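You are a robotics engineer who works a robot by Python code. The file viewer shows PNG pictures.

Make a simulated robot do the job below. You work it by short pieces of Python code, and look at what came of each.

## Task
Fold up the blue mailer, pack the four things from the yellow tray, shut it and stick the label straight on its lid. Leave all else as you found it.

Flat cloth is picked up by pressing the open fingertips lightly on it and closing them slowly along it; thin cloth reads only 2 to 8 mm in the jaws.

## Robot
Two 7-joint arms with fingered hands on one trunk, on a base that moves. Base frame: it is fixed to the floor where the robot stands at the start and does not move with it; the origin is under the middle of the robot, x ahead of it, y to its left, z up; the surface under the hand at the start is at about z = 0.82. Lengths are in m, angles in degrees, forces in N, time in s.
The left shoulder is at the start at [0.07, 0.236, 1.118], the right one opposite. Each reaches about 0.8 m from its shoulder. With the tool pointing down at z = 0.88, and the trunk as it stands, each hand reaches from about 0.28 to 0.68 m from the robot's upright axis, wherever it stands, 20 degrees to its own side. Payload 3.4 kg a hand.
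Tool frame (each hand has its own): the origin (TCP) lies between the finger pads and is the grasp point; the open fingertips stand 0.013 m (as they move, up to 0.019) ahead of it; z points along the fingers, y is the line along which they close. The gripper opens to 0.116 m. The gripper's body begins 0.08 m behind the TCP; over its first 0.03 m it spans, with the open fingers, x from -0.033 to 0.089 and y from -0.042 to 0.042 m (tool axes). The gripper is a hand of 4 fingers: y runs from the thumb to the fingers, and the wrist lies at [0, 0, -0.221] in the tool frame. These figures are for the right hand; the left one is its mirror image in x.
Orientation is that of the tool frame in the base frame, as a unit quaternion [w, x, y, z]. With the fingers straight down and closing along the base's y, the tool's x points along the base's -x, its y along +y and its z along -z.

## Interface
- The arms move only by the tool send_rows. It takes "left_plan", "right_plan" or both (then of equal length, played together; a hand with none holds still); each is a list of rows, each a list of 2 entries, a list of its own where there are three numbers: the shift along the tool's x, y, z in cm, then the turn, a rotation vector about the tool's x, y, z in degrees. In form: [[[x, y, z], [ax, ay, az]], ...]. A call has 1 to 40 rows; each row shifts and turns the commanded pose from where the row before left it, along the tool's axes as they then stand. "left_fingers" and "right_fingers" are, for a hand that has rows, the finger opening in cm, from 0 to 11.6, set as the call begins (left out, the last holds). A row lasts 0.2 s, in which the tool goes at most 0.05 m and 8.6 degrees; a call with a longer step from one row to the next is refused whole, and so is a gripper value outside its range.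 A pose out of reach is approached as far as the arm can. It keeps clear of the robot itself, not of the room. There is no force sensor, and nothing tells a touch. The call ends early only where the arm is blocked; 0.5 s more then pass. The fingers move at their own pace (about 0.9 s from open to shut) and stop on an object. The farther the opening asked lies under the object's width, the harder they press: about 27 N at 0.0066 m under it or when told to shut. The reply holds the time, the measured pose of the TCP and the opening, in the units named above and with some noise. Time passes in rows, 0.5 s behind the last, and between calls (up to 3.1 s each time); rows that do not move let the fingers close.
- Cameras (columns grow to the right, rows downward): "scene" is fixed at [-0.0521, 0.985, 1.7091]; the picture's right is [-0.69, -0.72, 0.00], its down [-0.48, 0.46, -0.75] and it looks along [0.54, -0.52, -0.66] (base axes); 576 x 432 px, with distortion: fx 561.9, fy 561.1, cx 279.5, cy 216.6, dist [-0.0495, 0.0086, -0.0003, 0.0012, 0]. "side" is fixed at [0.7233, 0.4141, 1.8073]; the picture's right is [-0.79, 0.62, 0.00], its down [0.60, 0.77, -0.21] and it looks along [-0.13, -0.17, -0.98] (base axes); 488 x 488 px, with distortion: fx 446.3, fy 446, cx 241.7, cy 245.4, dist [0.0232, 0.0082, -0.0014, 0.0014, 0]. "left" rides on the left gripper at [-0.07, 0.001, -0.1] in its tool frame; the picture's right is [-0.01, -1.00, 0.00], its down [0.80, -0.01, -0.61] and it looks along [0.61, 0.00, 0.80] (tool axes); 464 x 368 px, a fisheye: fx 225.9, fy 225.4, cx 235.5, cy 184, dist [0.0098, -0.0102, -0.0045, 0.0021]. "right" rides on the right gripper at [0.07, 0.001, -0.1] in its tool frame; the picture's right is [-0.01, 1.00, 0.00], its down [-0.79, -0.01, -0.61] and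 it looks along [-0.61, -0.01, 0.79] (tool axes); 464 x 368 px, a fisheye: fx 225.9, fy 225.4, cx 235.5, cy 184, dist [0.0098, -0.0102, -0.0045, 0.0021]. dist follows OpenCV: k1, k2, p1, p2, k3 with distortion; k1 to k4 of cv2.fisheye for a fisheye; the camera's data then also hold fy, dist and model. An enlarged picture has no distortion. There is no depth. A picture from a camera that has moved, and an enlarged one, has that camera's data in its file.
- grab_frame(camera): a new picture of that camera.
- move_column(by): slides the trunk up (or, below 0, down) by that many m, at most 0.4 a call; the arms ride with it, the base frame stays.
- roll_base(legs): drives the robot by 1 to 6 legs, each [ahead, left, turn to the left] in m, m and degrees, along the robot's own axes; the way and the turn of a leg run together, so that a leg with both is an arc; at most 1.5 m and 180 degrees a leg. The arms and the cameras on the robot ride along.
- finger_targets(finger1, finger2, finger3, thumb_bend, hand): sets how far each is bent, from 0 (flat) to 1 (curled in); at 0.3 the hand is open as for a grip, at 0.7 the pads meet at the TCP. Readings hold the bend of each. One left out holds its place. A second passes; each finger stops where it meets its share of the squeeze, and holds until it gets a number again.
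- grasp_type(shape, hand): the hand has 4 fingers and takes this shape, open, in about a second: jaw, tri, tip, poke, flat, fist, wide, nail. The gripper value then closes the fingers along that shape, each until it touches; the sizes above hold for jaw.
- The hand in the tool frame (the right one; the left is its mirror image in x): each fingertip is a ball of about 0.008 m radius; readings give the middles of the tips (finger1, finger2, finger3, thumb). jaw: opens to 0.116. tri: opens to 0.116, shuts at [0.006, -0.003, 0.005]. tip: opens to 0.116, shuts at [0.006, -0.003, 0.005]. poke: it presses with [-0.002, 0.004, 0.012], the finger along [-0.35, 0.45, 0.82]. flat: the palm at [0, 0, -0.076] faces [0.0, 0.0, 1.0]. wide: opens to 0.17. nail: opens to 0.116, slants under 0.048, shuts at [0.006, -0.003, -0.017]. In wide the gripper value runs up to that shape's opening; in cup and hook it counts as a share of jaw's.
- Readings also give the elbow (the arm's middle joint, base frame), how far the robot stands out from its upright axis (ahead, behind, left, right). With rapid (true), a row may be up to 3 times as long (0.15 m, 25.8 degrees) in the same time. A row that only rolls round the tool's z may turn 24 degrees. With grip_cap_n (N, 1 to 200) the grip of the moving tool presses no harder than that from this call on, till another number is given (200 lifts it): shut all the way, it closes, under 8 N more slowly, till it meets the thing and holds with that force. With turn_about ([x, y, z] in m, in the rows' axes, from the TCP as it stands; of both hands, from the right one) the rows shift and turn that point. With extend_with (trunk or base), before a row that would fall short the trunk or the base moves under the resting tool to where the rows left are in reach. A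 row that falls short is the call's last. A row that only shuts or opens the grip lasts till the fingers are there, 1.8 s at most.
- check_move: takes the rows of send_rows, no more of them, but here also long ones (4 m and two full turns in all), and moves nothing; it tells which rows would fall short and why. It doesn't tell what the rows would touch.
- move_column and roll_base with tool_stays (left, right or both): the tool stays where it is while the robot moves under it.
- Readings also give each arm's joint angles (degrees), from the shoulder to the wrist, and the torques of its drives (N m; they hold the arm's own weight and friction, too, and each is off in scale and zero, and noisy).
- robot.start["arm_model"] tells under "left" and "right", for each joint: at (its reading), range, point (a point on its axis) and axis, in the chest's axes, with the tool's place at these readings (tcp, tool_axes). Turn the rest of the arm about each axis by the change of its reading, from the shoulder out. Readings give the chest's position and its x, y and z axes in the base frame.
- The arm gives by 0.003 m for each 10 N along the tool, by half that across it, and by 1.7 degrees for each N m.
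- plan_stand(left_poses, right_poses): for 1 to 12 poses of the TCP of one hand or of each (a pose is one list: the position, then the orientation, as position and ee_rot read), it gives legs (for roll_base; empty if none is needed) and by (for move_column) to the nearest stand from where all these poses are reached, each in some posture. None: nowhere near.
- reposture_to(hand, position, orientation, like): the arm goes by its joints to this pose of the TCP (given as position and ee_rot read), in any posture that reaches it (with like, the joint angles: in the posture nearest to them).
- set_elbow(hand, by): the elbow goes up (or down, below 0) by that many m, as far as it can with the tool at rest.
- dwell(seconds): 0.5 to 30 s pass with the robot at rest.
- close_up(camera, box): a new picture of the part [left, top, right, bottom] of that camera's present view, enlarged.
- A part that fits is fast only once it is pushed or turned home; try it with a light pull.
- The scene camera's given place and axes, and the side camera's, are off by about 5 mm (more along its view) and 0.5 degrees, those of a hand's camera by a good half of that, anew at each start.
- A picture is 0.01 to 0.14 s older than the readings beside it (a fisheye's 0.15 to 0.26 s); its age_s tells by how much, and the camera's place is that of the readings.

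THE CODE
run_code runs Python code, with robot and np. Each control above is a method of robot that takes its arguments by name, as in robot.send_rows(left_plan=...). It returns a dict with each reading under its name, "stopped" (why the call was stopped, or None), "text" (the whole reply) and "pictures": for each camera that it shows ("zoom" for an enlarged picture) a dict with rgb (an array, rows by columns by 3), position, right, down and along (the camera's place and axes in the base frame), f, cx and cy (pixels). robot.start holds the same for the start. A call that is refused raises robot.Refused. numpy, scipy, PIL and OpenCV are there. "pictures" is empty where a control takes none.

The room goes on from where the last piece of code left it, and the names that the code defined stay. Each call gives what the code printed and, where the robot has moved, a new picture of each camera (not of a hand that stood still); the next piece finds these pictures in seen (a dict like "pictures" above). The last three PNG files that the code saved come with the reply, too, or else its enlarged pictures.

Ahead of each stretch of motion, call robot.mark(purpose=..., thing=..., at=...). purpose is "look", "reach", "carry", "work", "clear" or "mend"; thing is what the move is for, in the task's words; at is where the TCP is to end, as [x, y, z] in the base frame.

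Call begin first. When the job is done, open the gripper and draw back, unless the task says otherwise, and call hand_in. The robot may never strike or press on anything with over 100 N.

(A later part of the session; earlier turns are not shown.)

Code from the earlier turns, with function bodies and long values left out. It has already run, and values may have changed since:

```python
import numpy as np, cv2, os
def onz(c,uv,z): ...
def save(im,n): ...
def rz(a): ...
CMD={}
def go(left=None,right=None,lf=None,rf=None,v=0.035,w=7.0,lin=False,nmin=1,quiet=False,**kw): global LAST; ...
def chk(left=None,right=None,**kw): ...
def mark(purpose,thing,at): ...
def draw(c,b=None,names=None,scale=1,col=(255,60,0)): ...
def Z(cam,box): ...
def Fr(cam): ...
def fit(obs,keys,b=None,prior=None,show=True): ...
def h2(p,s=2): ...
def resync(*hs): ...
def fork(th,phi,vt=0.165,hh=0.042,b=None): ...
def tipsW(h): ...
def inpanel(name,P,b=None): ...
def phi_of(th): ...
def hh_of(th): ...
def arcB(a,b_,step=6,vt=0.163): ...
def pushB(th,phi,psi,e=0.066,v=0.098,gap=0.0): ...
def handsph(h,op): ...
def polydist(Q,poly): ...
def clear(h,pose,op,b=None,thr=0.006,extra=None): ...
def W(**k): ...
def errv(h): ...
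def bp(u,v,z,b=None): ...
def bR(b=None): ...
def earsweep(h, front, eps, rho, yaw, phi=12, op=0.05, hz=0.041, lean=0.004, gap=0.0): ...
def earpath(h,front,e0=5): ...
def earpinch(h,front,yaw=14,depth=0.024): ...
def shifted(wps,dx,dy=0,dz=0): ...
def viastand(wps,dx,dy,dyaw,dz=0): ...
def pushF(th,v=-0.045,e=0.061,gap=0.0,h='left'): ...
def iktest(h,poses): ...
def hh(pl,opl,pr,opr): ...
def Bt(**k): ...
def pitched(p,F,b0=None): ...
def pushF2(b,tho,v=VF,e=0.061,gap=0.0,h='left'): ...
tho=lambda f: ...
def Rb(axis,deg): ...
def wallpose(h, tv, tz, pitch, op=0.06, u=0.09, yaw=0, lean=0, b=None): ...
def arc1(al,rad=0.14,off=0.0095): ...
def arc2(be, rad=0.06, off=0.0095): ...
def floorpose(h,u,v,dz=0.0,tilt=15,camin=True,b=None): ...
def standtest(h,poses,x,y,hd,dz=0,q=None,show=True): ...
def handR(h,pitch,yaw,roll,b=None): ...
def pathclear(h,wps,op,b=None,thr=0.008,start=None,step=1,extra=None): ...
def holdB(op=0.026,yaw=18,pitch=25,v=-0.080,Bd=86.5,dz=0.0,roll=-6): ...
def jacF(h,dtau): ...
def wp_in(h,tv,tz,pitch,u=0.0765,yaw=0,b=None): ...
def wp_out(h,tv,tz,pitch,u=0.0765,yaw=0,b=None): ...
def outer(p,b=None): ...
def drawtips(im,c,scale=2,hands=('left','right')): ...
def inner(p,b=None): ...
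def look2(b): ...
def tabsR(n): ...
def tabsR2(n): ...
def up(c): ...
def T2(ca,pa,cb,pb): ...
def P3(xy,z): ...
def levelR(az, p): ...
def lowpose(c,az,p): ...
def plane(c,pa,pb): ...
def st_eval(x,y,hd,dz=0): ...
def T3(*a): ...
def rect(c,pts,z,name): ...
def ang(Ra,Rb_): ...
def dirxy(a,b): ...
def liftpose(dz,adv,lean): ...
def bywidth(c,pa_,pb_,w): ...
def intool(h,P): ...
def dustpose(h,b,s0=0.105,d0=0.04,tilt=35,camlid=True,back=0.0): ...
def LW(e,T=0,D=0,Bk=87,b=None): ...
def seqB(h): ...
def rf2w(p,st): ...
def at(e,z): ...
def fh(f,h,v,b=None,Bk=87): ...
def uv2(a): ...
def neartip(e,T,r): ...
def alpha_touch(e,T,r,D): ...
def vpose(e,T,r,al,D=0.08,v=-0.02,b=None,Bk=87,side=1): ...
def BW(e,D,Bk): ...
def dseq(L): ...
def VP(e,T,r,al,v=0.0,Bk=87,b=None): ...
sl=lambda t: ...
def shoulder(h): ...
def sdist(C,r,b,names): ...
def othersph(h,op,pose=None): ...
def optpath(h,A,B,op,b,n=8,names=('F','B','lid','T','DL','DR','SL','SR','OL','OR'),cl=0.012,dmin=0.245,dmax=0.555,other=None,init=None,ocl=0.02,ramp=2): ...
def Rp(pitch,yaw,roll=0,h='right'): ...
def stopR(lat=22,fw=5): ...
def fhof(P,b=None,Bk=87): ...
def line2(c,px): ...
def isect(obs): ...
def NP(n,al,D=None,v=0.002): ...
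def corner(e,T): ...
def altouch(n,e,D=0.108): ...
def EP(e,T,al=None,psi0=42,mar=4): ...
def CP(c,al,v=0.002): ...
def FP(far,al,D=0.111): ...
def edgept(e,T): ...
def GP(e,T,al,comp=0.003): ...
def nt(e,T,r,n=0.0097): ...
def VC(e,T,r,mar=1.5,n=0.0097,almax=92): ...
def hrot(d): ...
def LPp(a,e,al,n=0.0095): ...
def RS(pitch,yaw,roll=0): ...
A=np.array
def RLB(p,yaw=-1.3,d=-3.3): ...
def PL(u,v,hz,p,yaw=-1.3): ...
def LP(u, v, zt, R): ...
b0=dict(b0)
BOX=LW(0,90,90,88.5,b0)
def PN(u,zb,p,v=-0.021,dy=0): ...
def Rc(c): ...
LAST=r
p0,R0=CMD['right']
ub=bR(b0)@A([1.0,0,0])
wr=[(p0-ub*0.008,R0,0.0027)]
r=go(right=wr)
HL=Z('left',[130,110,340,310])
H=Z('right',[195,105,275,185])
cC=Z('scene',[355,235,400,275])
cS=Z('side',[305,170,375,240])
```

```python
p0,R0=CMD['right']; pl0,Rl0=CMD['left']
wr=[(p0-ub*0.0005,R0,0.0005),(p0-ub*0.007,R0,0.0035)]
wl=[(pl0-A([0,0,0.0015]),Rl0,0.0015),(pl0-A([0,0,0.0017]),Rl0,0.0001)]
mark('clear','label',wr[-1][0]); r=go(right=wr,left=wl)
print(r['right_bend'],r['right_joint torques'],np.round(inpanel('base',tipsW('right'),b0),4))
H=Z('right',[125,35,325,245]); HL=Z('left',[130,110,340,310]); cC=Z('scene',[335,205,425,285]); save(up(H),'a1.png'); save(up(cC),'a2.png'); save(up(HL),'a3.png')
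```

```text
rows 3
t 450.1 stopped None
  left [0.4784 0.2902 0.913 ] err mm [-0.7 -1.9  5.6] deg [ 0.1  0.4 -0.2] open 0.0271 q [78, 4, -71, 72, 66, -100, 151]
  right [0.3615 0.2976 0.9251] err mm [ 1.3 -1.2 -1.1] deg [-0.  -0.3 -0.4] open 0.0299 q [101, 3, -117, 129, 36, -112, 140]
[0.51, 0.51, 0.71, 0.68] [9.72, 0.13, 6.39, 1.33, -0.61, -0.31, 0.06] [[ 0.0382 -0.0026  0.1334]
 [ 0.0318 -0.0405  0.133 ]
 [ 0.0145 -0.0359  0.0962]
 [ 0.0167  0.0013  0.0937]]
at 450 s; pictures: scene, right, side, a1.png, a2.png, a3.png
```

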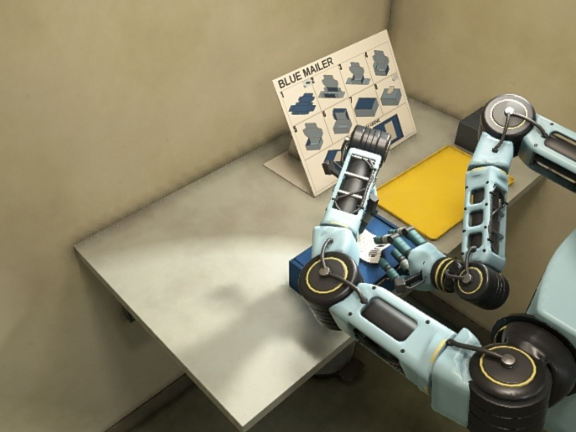

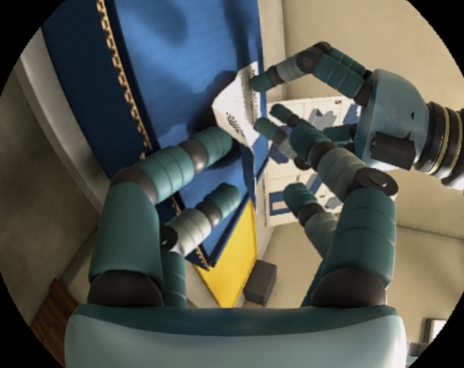

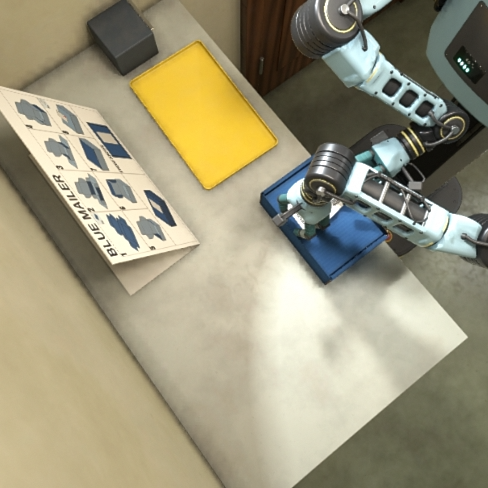

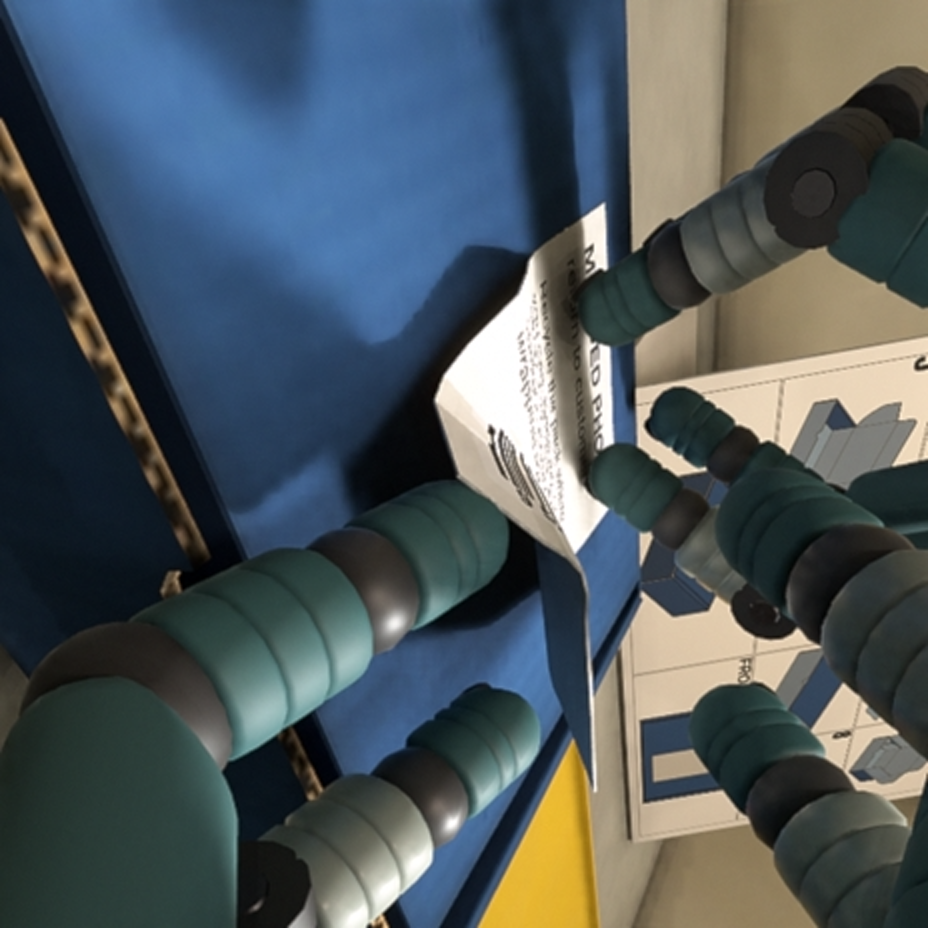

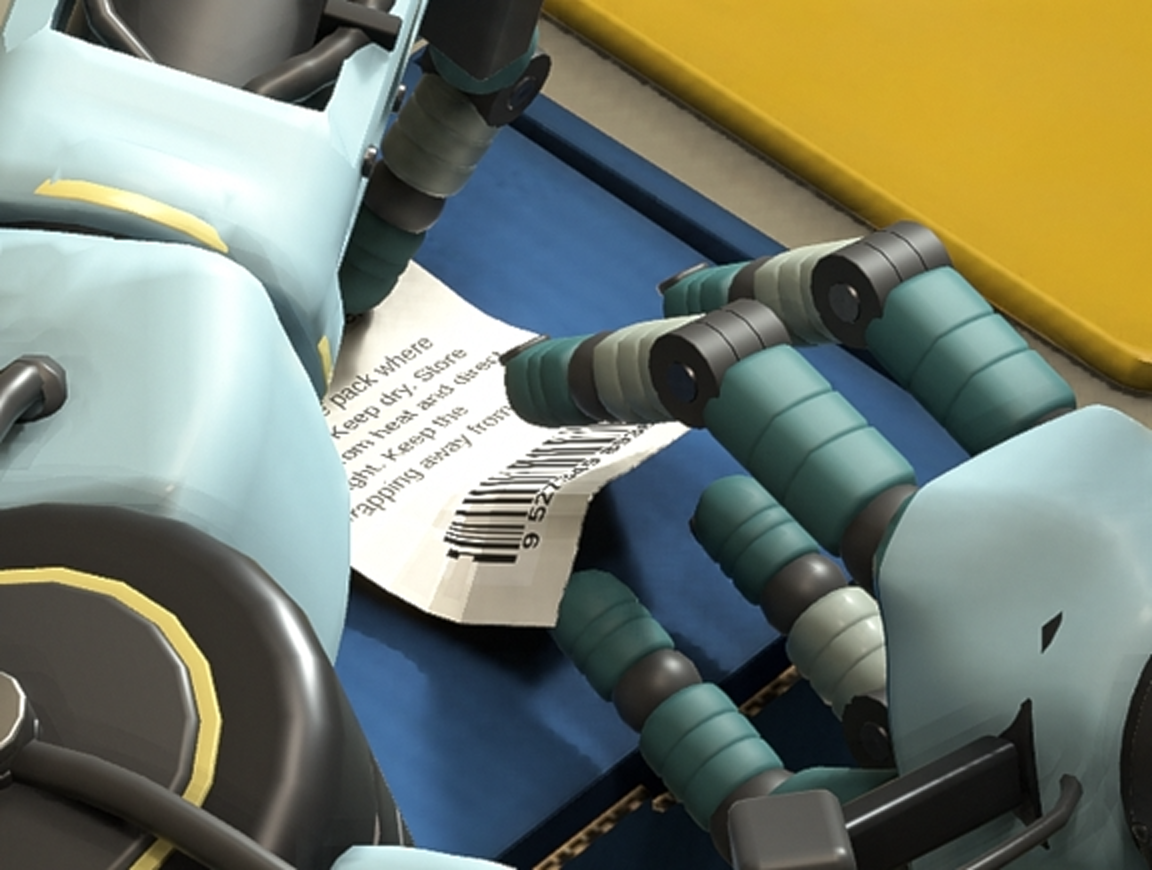

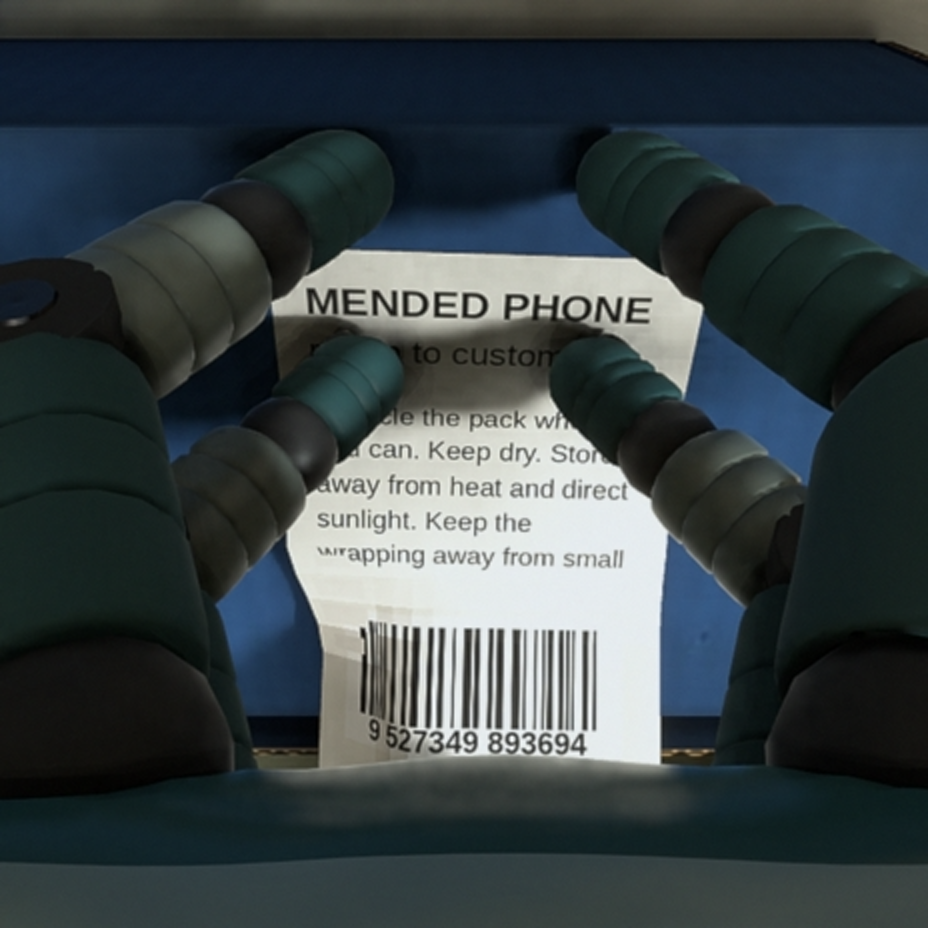

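```python
p0,R0=CMD['right']
wr=[(p0-ub*0.012+A([0,0,0.001]),R0,0.004)]
r=chk(right=wr)
if 'every row is in reach' in r['text']:
    mark('clear','label',wr[-1][0]); r=go(right=wr)
    print(r['right_bend'],r['right_joint torques'],np.round(inpanel('base',tipsW('right'),b0),4))
    H=Z('right',[125,35,325,245]); HL=Z('left',[130,110,340,310]); cC=Z('scene',[335,205,425,285]); save(up(H),'a1.png'); save(up(cC),'a2.png'); save(up(HL),'a3.png')
```

```text
4 every row is in reach
right fingertips at the last pose, as now bent (base frame): [[0.372, 0.313, 0.957], [0.365, 0.276, 0.956], [0.347, 0.281, 0.919], [0.351, 0.318, 0.917]]
rows 4
t 452.2 stopped None
  left [0.4784 0.2904 0.9131] err mm [-0.7 -1.7  5.7] deg [-0.   0.3 -0.1] open 0.0271 q [78, 4, -71, 72, 66, -99, 151]
  right [0.3496 0.2979 0.9265] err mm [ 1.4 -1.2 -0.7] deg [ 0.  -0.2 -0.3] open 0.0298 q [104, 1, -118, 130, 41, -112, 144]
[0.5, 0.5, 0.71, 0.68] [9.78, 2.3, 4.93, -0.44, -0.5, -0.59, 0.0] [[ 0.0255 -0.0025  0.1374]
 [ 0.0201 -0.0398  0.1348]
 [ 0.0027 -0.0358  0.0975]
 [ 0.0061  0.0017  0.098 ]]
at 452 s; pictures: scene, right, side, a1.png, a2.png, a3.png
```

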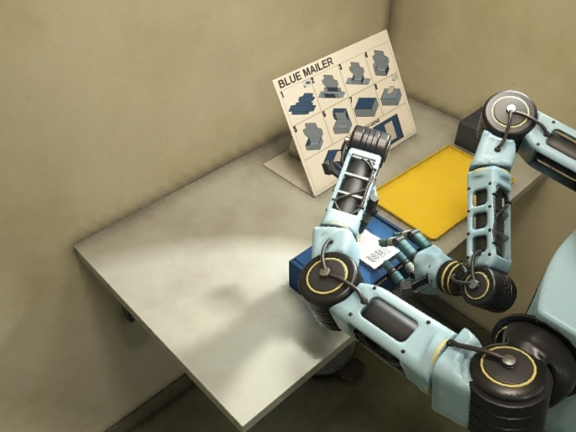

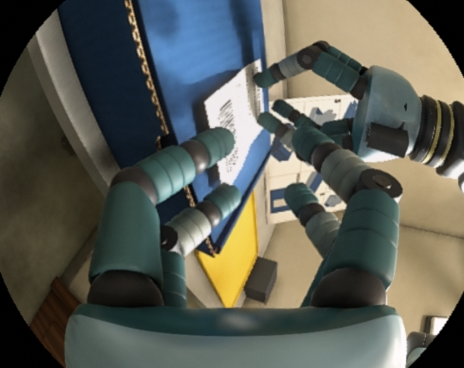

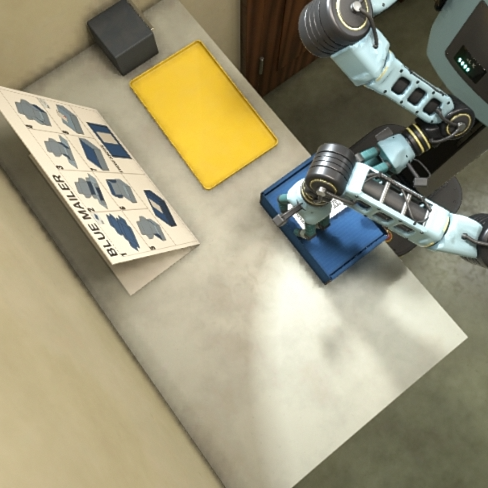

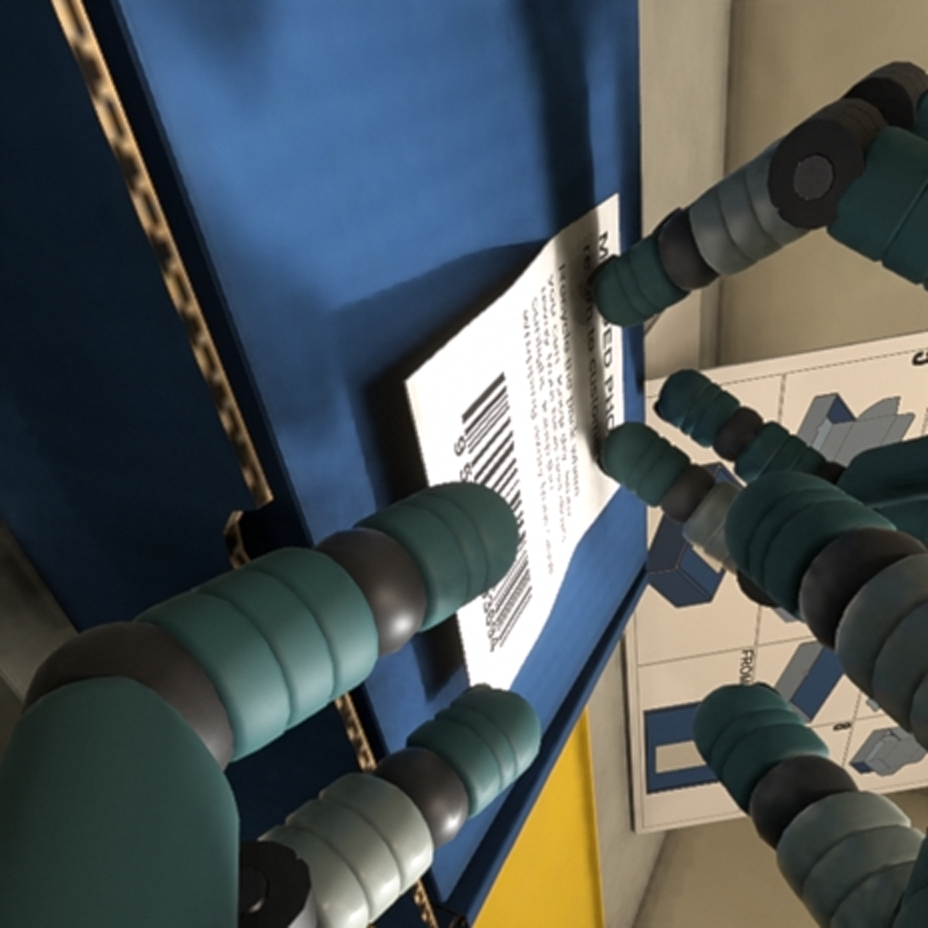

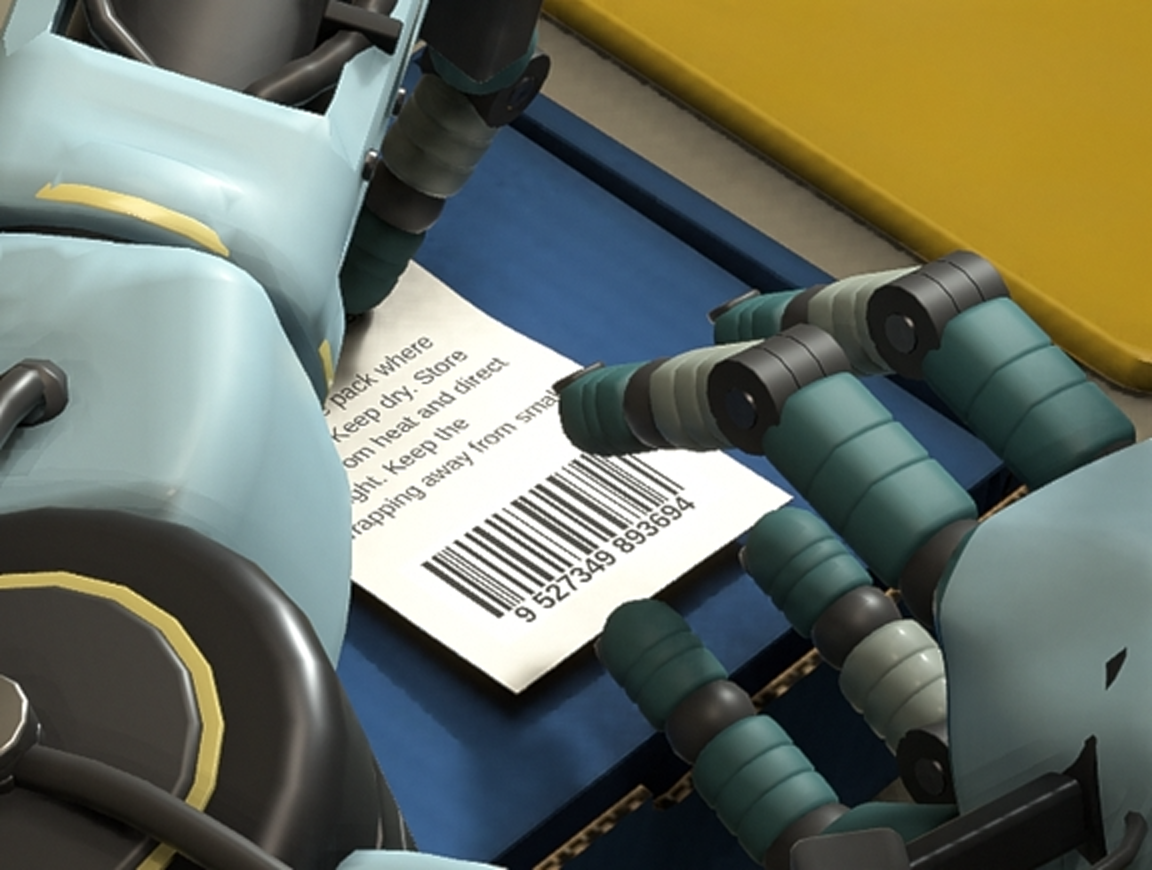

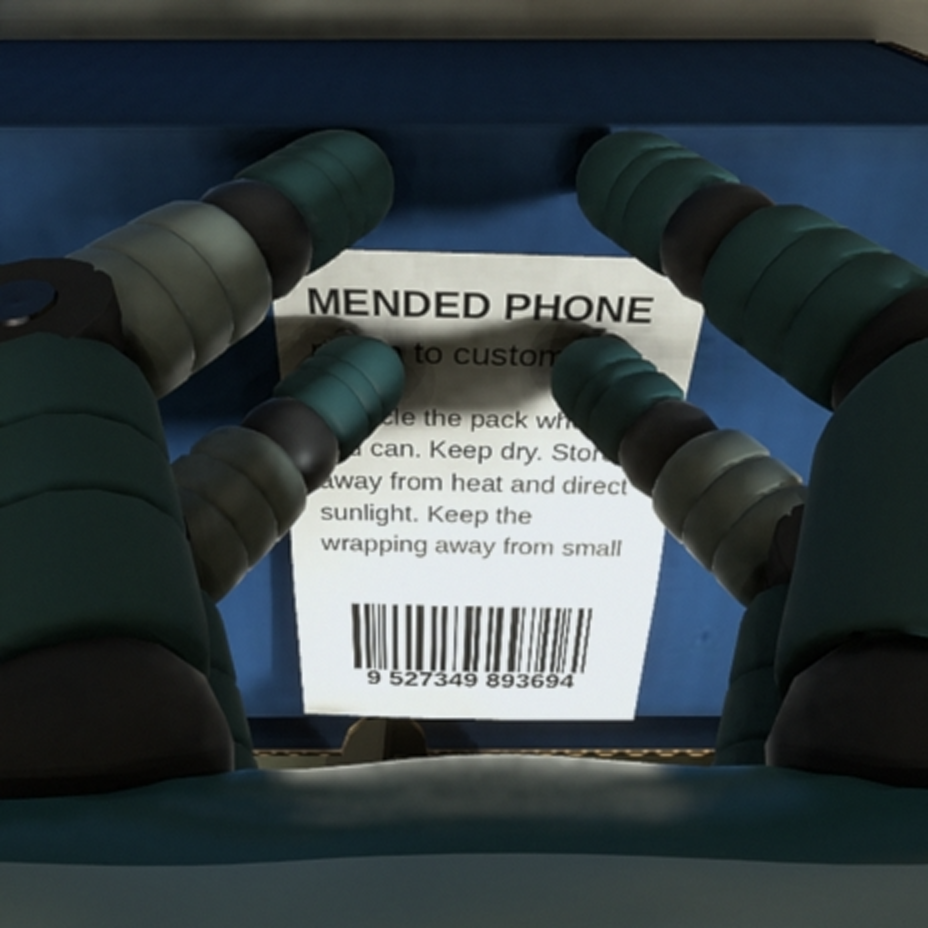

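```python
zl=0.897
e1=[onz(HL,h2(p),zl) for p in[(352,250),(636,257)]]; e2=[onz(HL,h2(p),zl) for p in[(5,127),(920,125)]]
an=lambda e: np.degrees(np.arctan2(*(e[0]-e[1])[1::-1]))-90
print('label',an(e1),'lid',an(e2))
RV=stopR(0,0)
def LV(u,v,zt):
    c=bp(u,v,0,b0); c[2]=zt+0.013; return c,RV
wr1=[(A([0.350,0.288,0.952]),RS(31,-6,4),0.014),(A([0.355,0.215,0.992]),RS(50,-2),0.03)]
wr2=[(A([0.37,0.07,1.02]),RS(68,0))]
pl0,Rl0=CMD['left']
wl=[(pl0+A([0,0,0.016]),Rl0,0.008),(LV(0.095,-0.02,0.921)[0],stopR(0,3),0.02),LV(0.059,-0.0195,0.912)+(0.014,),LV(0.0585,-0.0195,0.90)+(0.007,),LV(0.0585,-0.0195,0.8915)+(0.004,)]
ok1='every row is in reach' in chk(right=wr1+wr2)['text']; ok2='every row is in reach' in chk(left=wl)['text']
pathclear('right',wr1,0.004,BOX,thr=0.008); pathclear('left',wl,0.026,BOX,thr=0.003)
iktest('left',[w[:2] for w in wl])
```

```text
label -2.56645599802512 lid -0.8827850744779511
10 every row is in reach
right fingertips at the last pose, as now bent (base frame): [[0.407, 0.089, 1.028], [0.406, 0.051, 1.028], [0.367, 0.051, 1.013], [0.364, 0.088, 1.013]]
11 every row is in reach
left fingertips at the last pose, as now bent (base frame): [[0.423, 0.314, 0.901], [0.385, 0.315, 0.901], [0.384, 0.274, 0.901], [0.422, 0.271, 0.9]]
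left 0 [ 0.133 -0.02   0.094] ['lid/f2tip 3']
left 8 [ 0.058 -0.02   0.09 ] ['lid/f1tip 1']
left 9 [ 0.058 -0.02   0.086] ['lid/f1tip -3']
left 10 [ 0.058 -0.02   0.083] ['lid/f1tip -6']
[0.479 0.292 0.923] [ 88.   6. -83.  71.  79. -92. 153.] 0.0 elbow [0.29 0.55 1.12] wrist [0.45 0.29 1.14]
[0.441 0.293 0.934] [100.   8. -96.  77.  98. -86. 157.] 0.0 elbow [0.29 0.56 1.16] wrist [0.43 0.29 1.16]
[0.405 0.294 0.925] [ 104.   10. -102.   85.  105.  -82.  161.] 0.0 elbow [0.28 0.57 1.18] wrist [0.4  0.29 1.15]
[0.404 0.294 0.913] [ 102.   10. -102.   85.  103.  -82.  161.] 0.0 elbow [0.29 0.57 1.17] wrist [0.4  0.29 1.13]
[0.404 0.294 0.904] [ 101.   10. -101.   85.  101.  -82.  161.] 0.0 elbow [0.29 0.57 1.17] wrist [0.4  0.29 1.13]
at 452 s; pictures: scene, side
```

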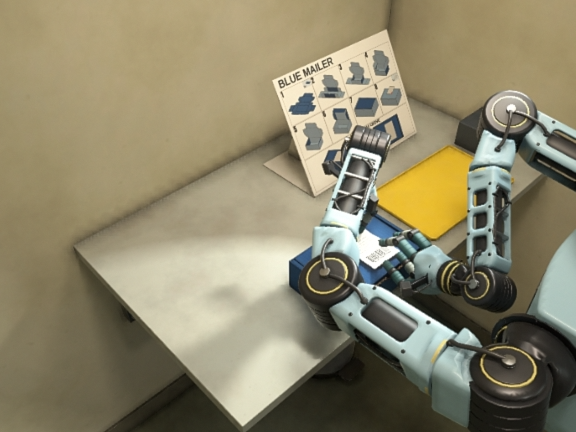

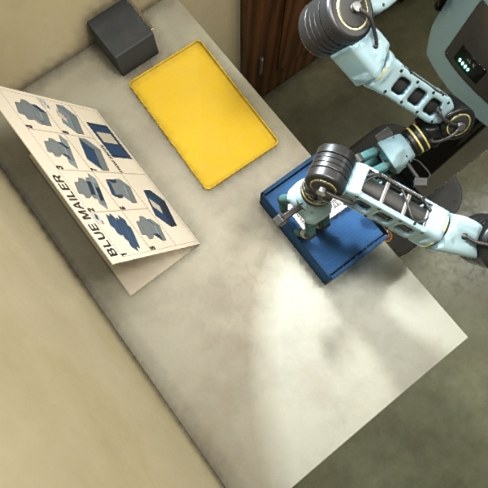

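```python
RV=stopR(0,1.5)
wl=[(pl0+A([0,0,0.016]),Rl0,0.008),(LV(0.095,-0.02,0.921)[0],stopR(0,4),0.02),LV(0.059,-0.0195,0.912)+(0.014,),LV(0.0585,-0.0195,0.90)+(0.007,),LV(0.0585,-0.0195,0.8915)+(0.004,)]
if ok1 and ok2:
    mark('clear','label',wr1[-1][0]); r=go(right=wr1,grip_cap_n=200)
    if not r['stopped']:
        mark('work','label',wl[-1][0]); r=go(left=wl,right=wr2,rf=8.0)
        print(r['left_bend'],r['left_joint torques'],np.round(inpanel('base',tipsW('left'),b0),4))
        HL=Z('left',[130,40,340,260]); cS=Z('side',[240,135,410,305]); H=Z('right',[150,0,350,120]); save(up(H),'a1.png'); save(up(cS),'a2.png'); save(up(HL),'a3.png')
```

```text
rows 5
t 453.8 stopped None
  left [0.477  0.2902 0.9132] err mm [-2.1 -1.9  5.8] deg [-0.1  0.3 -0.3] open 0.0268 q [78, 4, -71, 72, 66, -99, 151]
  right [0.3555 0.2156 0.9914] err mm [ 0.5  0.6 -0.6] deg [ 0.2  0.2 -0.3] open 0.0298 q [118, 41, -103, 142, 68, -86, 105]
rows 11
t 457.6 stopped None
  left [0.4038 0.2927 0.91  ] err mm [-0.7 -1.6  5.5] deg [ 0.  -0.3 -0.4] open 0.0247 q [75, 9, -71, 88, 72, -104, 162]
  right [0.3687 0.0709 1.0191] err mm [-1.3  0.9 -0.9] deg [ 0.3  0.1 -0.1] open 0.0797 q [120, 74, -99, 133, 91, -88, 60]
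[0.61, 0.61, 0.61, 0.62] [8.24, 0.17, 1.74, 1.31, -0.07, 0.01, 0.03] [[ 0.077   0.0003  0.0847]
 [ 0.0392 -0.0002  0.0829]
 [ 0.0386 -0.0423  0.0831]
 [ 0.0771 -0.0421  0.0843]]
at 458 s; pictures: scene, right, left, side, a1.png, a2.png, a3.png
```

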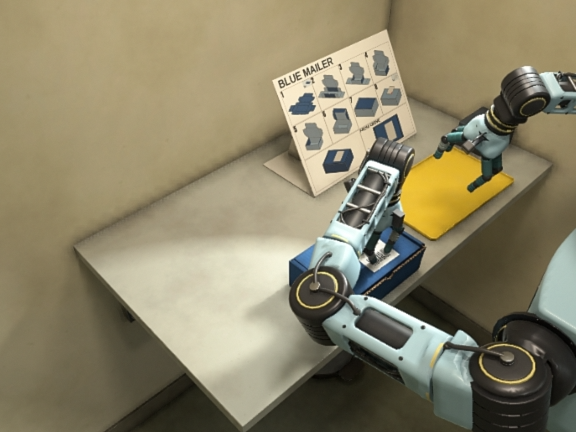

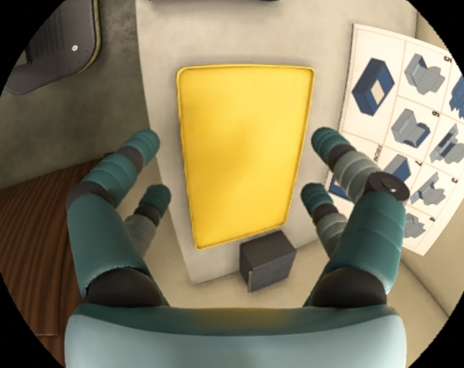

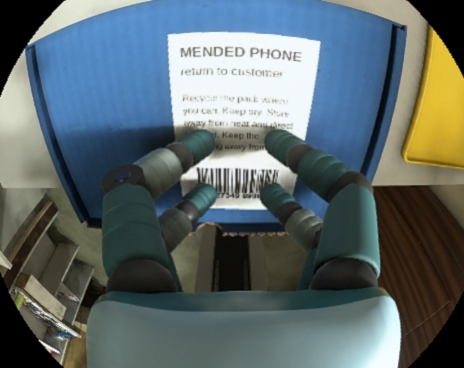

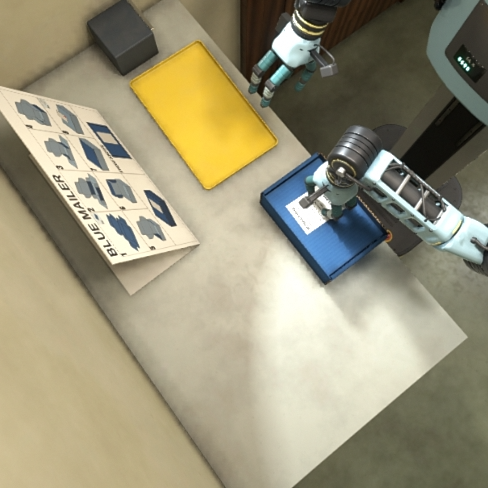

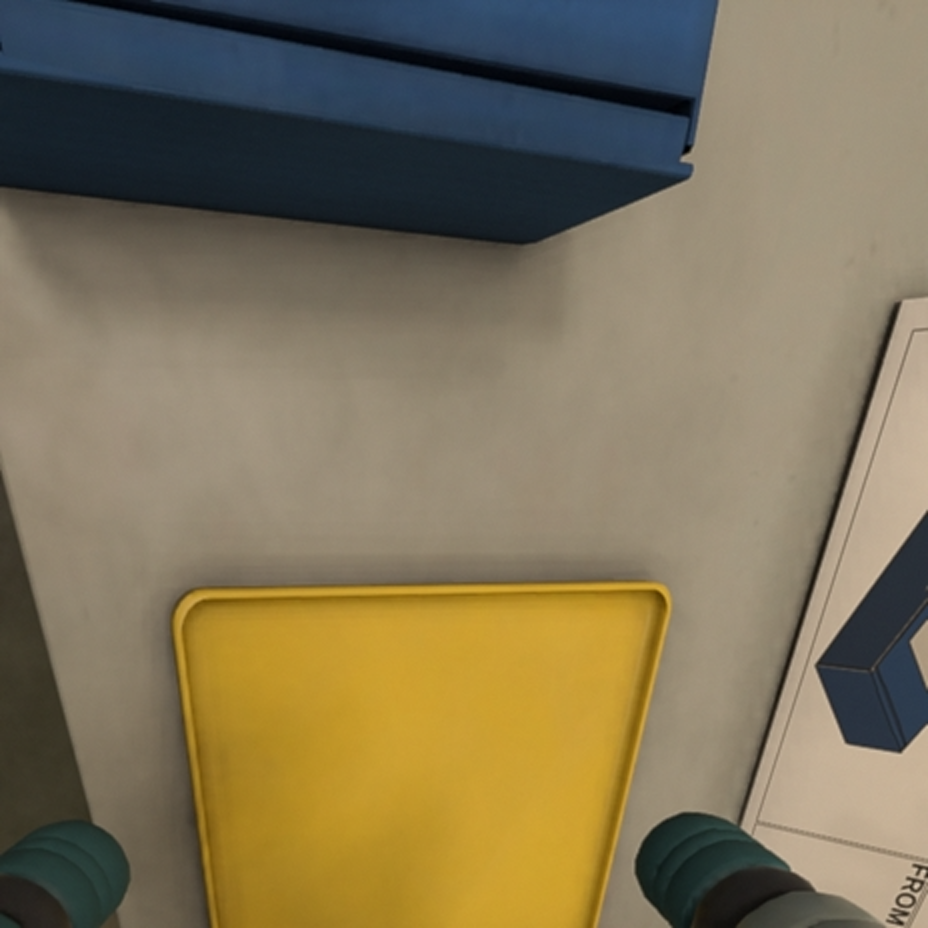

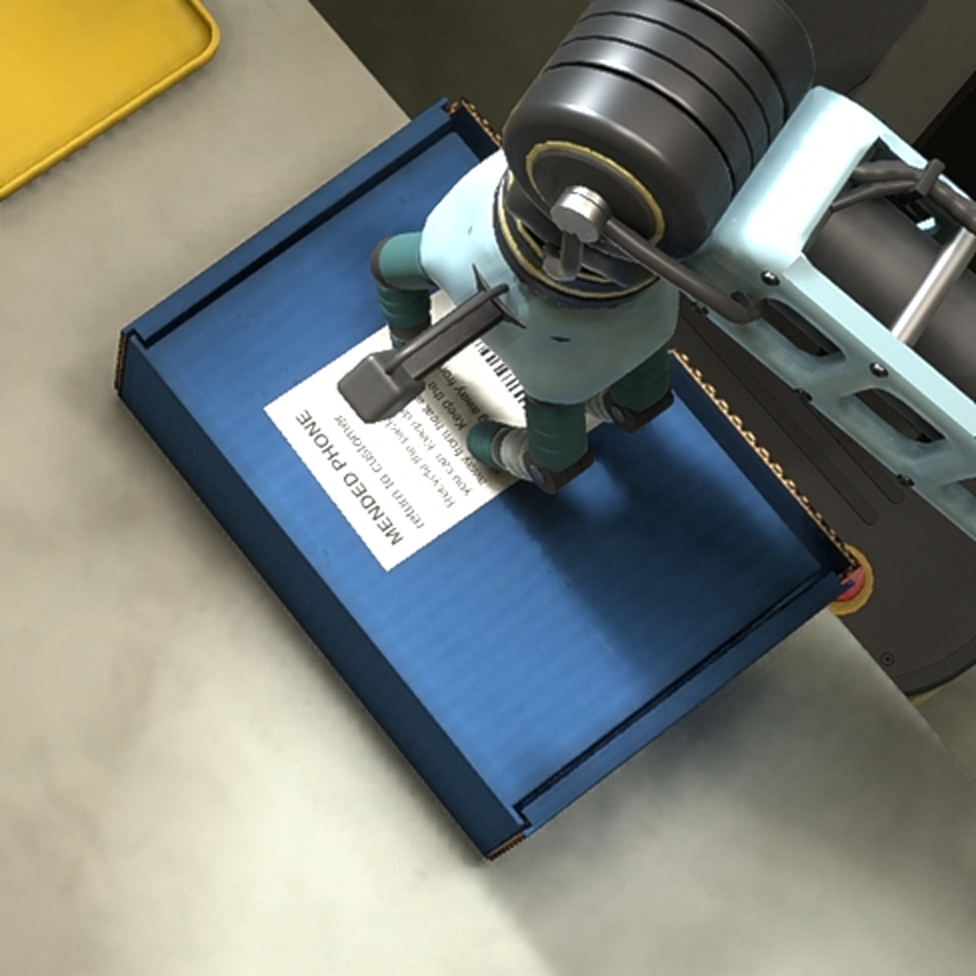

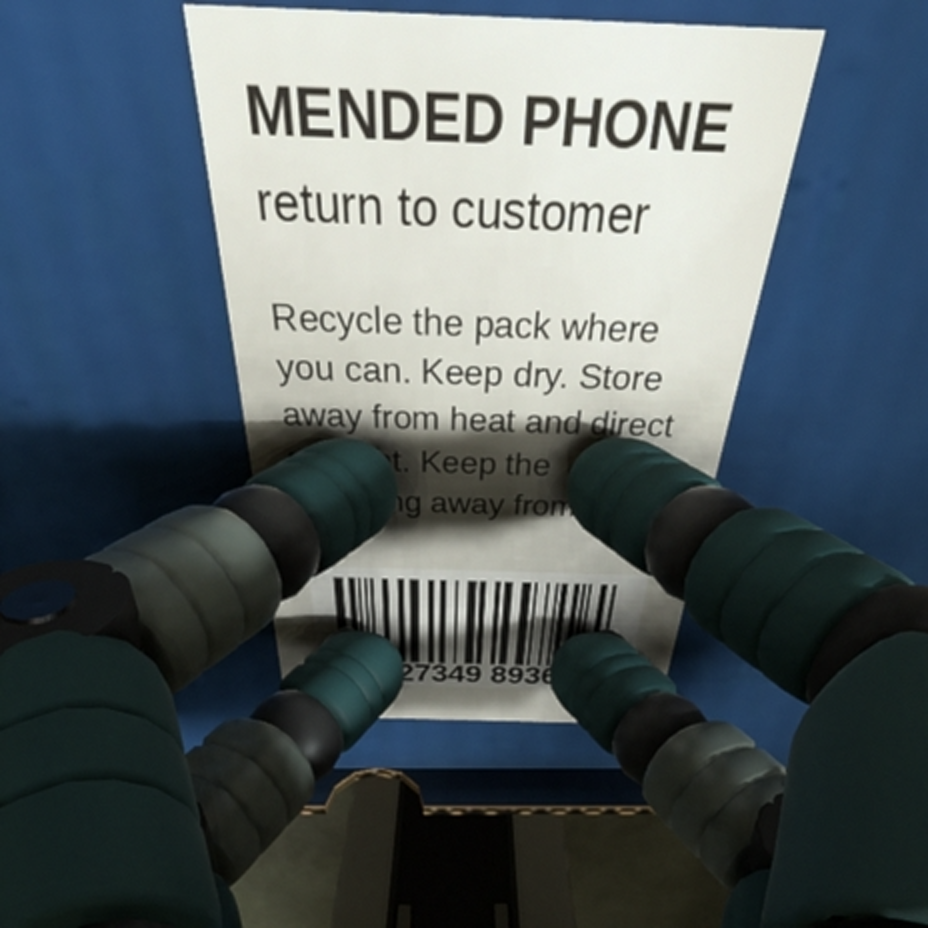

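```python
pl0,Rl0=CMD['left']
mark('work','label',pl0-A([0,0,0.0015])); r=go(left=[(pl0-A([0,0,0.0015]),Rl0)],nmin=3)
print(r['left_joint torques'],np.round(inpanel('base',tipsW('left'),b0),4))
wl=[(pl0+A([0,0,0.015]),Rl0,0.008),(pl0+A([0.0,0.012,0.045]),Rl0,0.018)]
mark('clear','label',wl[-1][0]); r=go(left=wl)
HL=Z('left',[140,60,340,260]); cC=Z('scene',[335,205,435,295]); save(up(cC),'a2.png'); save(up(HL),'a3.png')
```

```text
rows 3
t 458.8 stopped None
  left [0.4034 0.2924 0.908 ] err mm [-1.1 -1.9  5. ] deg [ 0.1 -0.4 -0.4] open 0.0293 q [75, 9, -72, 88, 72, -104, 162]
  right [0.3688 0.0708 1.019 ] err mm [-1.2  0.8 -1. ] deg [ 0.3  0.1 -0.1] open 0.0797 q [120, 74, -99, 133, 91, -88, 60]
[7.15, -0.46, 1.0, 1.36, 0.23, -0.06, 0.06] [[ 0.0772 -0.0016  0.0826]
 [ 0.0391 -0.0015  0.0817]
 [ 0.0385 -0.0421  0.0821]
 [ 0.0755 -0.0433  0.082 ]]
rows 4
t 460.9 stopped None
  left [0.4042 0.3047 0.95  ] err mm [-0.3 -1.6  0.5] deg [ 0.2 -0.3 -0.1] open 0.0265 q [82, 11, -71, 89, 79, -106, 163]
  right [0.3702 0.0704 1.0184] err mm [ 0.2  0.4 -1.6] deg [ 0.3  0.1 -0.1] open 0.0797 q [123, 73, -102, 133, 92, -87, 59]
at 461 s; pictures: scene, left, side, a2.png, a3.png
```

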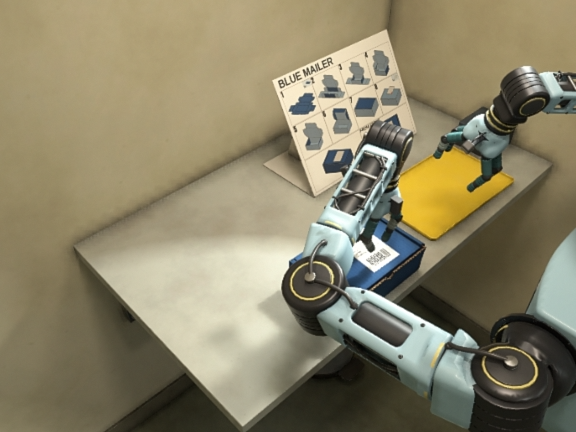

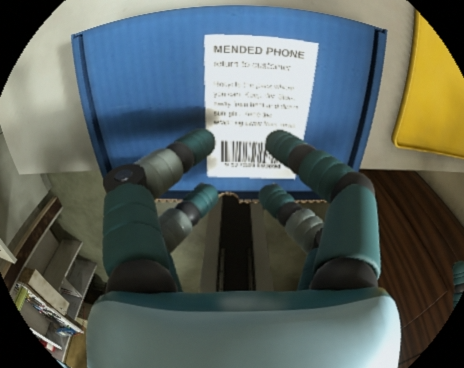

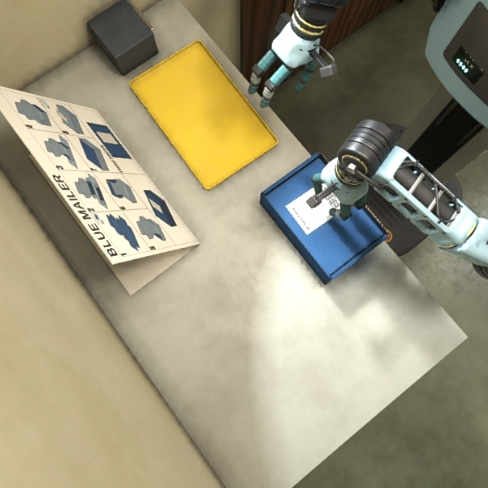

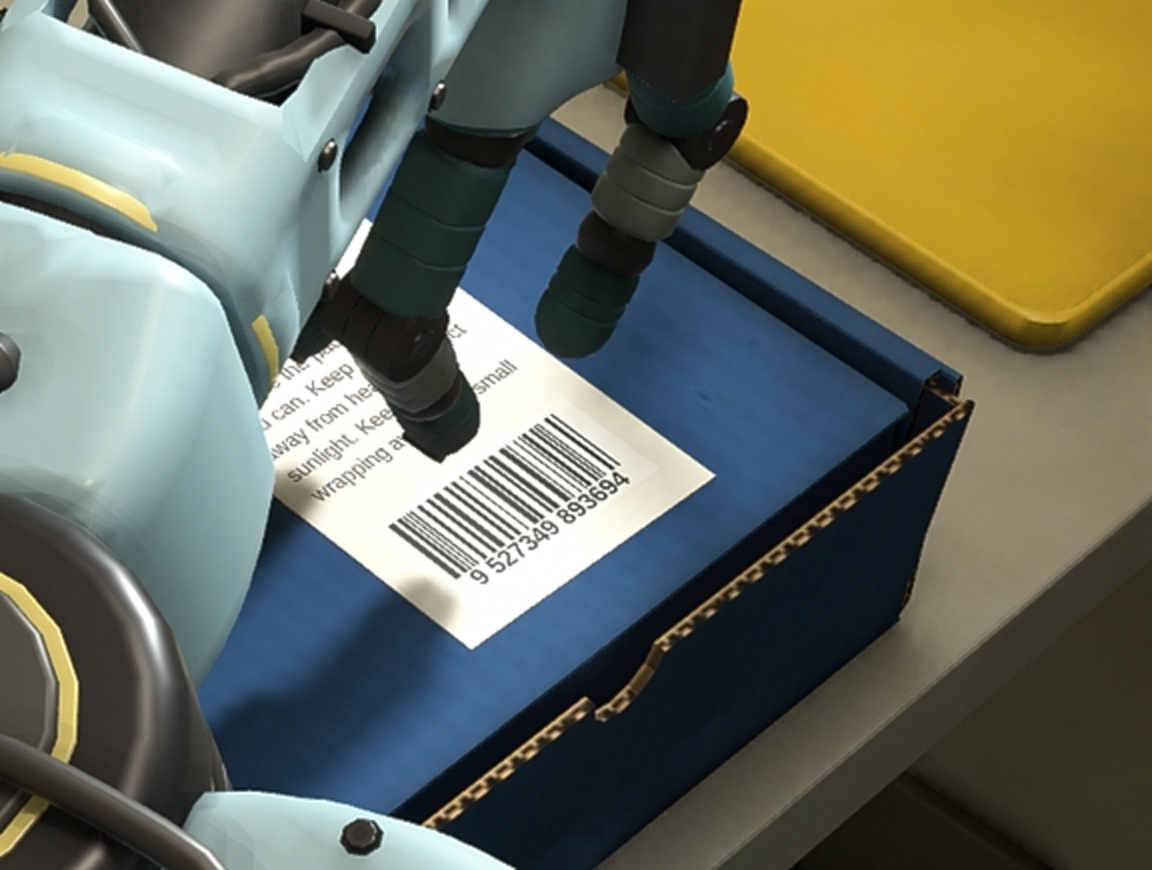

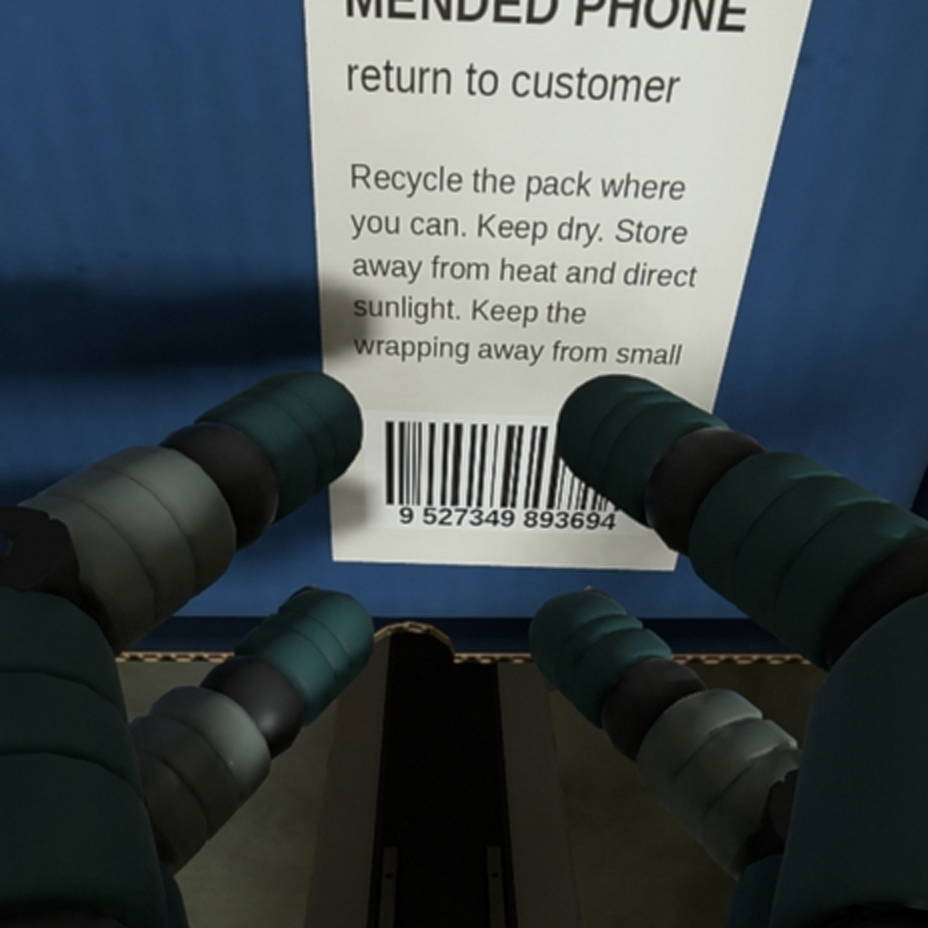

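```python
wl=[(A([0.425,0.40,0.99]),stopR(4,4)),(A([0.46,0.55,1.01]),stopR(6,10))]
r=chk(left=wl)
if 'every row is in reach' in r['text']:
    mark('clear','mailer',wl[-1][0]); r=go(left=wl,lf=8.0)
    cS=Z('side',[245,140,405,300]); cC=Z('scene',[280,190,440,335]); save(up(cS),'a1.png'); save(up(cC),'a2.png')
```

```text
8 every row is in reach
left fingertips at the last pose, as now bent (base frame): [[0.48, 0.569, 1.007], [0.442, 0.569, 1.001], [0.441, 0.529, 1.005], [0.478, 0.526, 1.011]]
rows 8
t 463.7 stopped None
  left [0.4582 0.5486 1.0099] err mm [-1.8 -1.4 -0.1] deg [ 0.  -0.2 -0.1] open 0.0795 q [86, 54, -66, 100, 88, -99, 135]
  right [0.3712 0.0717 1.0194] err mm [ 1.2  1.7 -0.6] deg [ 0.2  0.1 -0.1] open 0.0797 q [123, 74, -102, 133, 91, -87, 59]
at 464 s; pictures: scene, left, side, a1.png, a2.png
```

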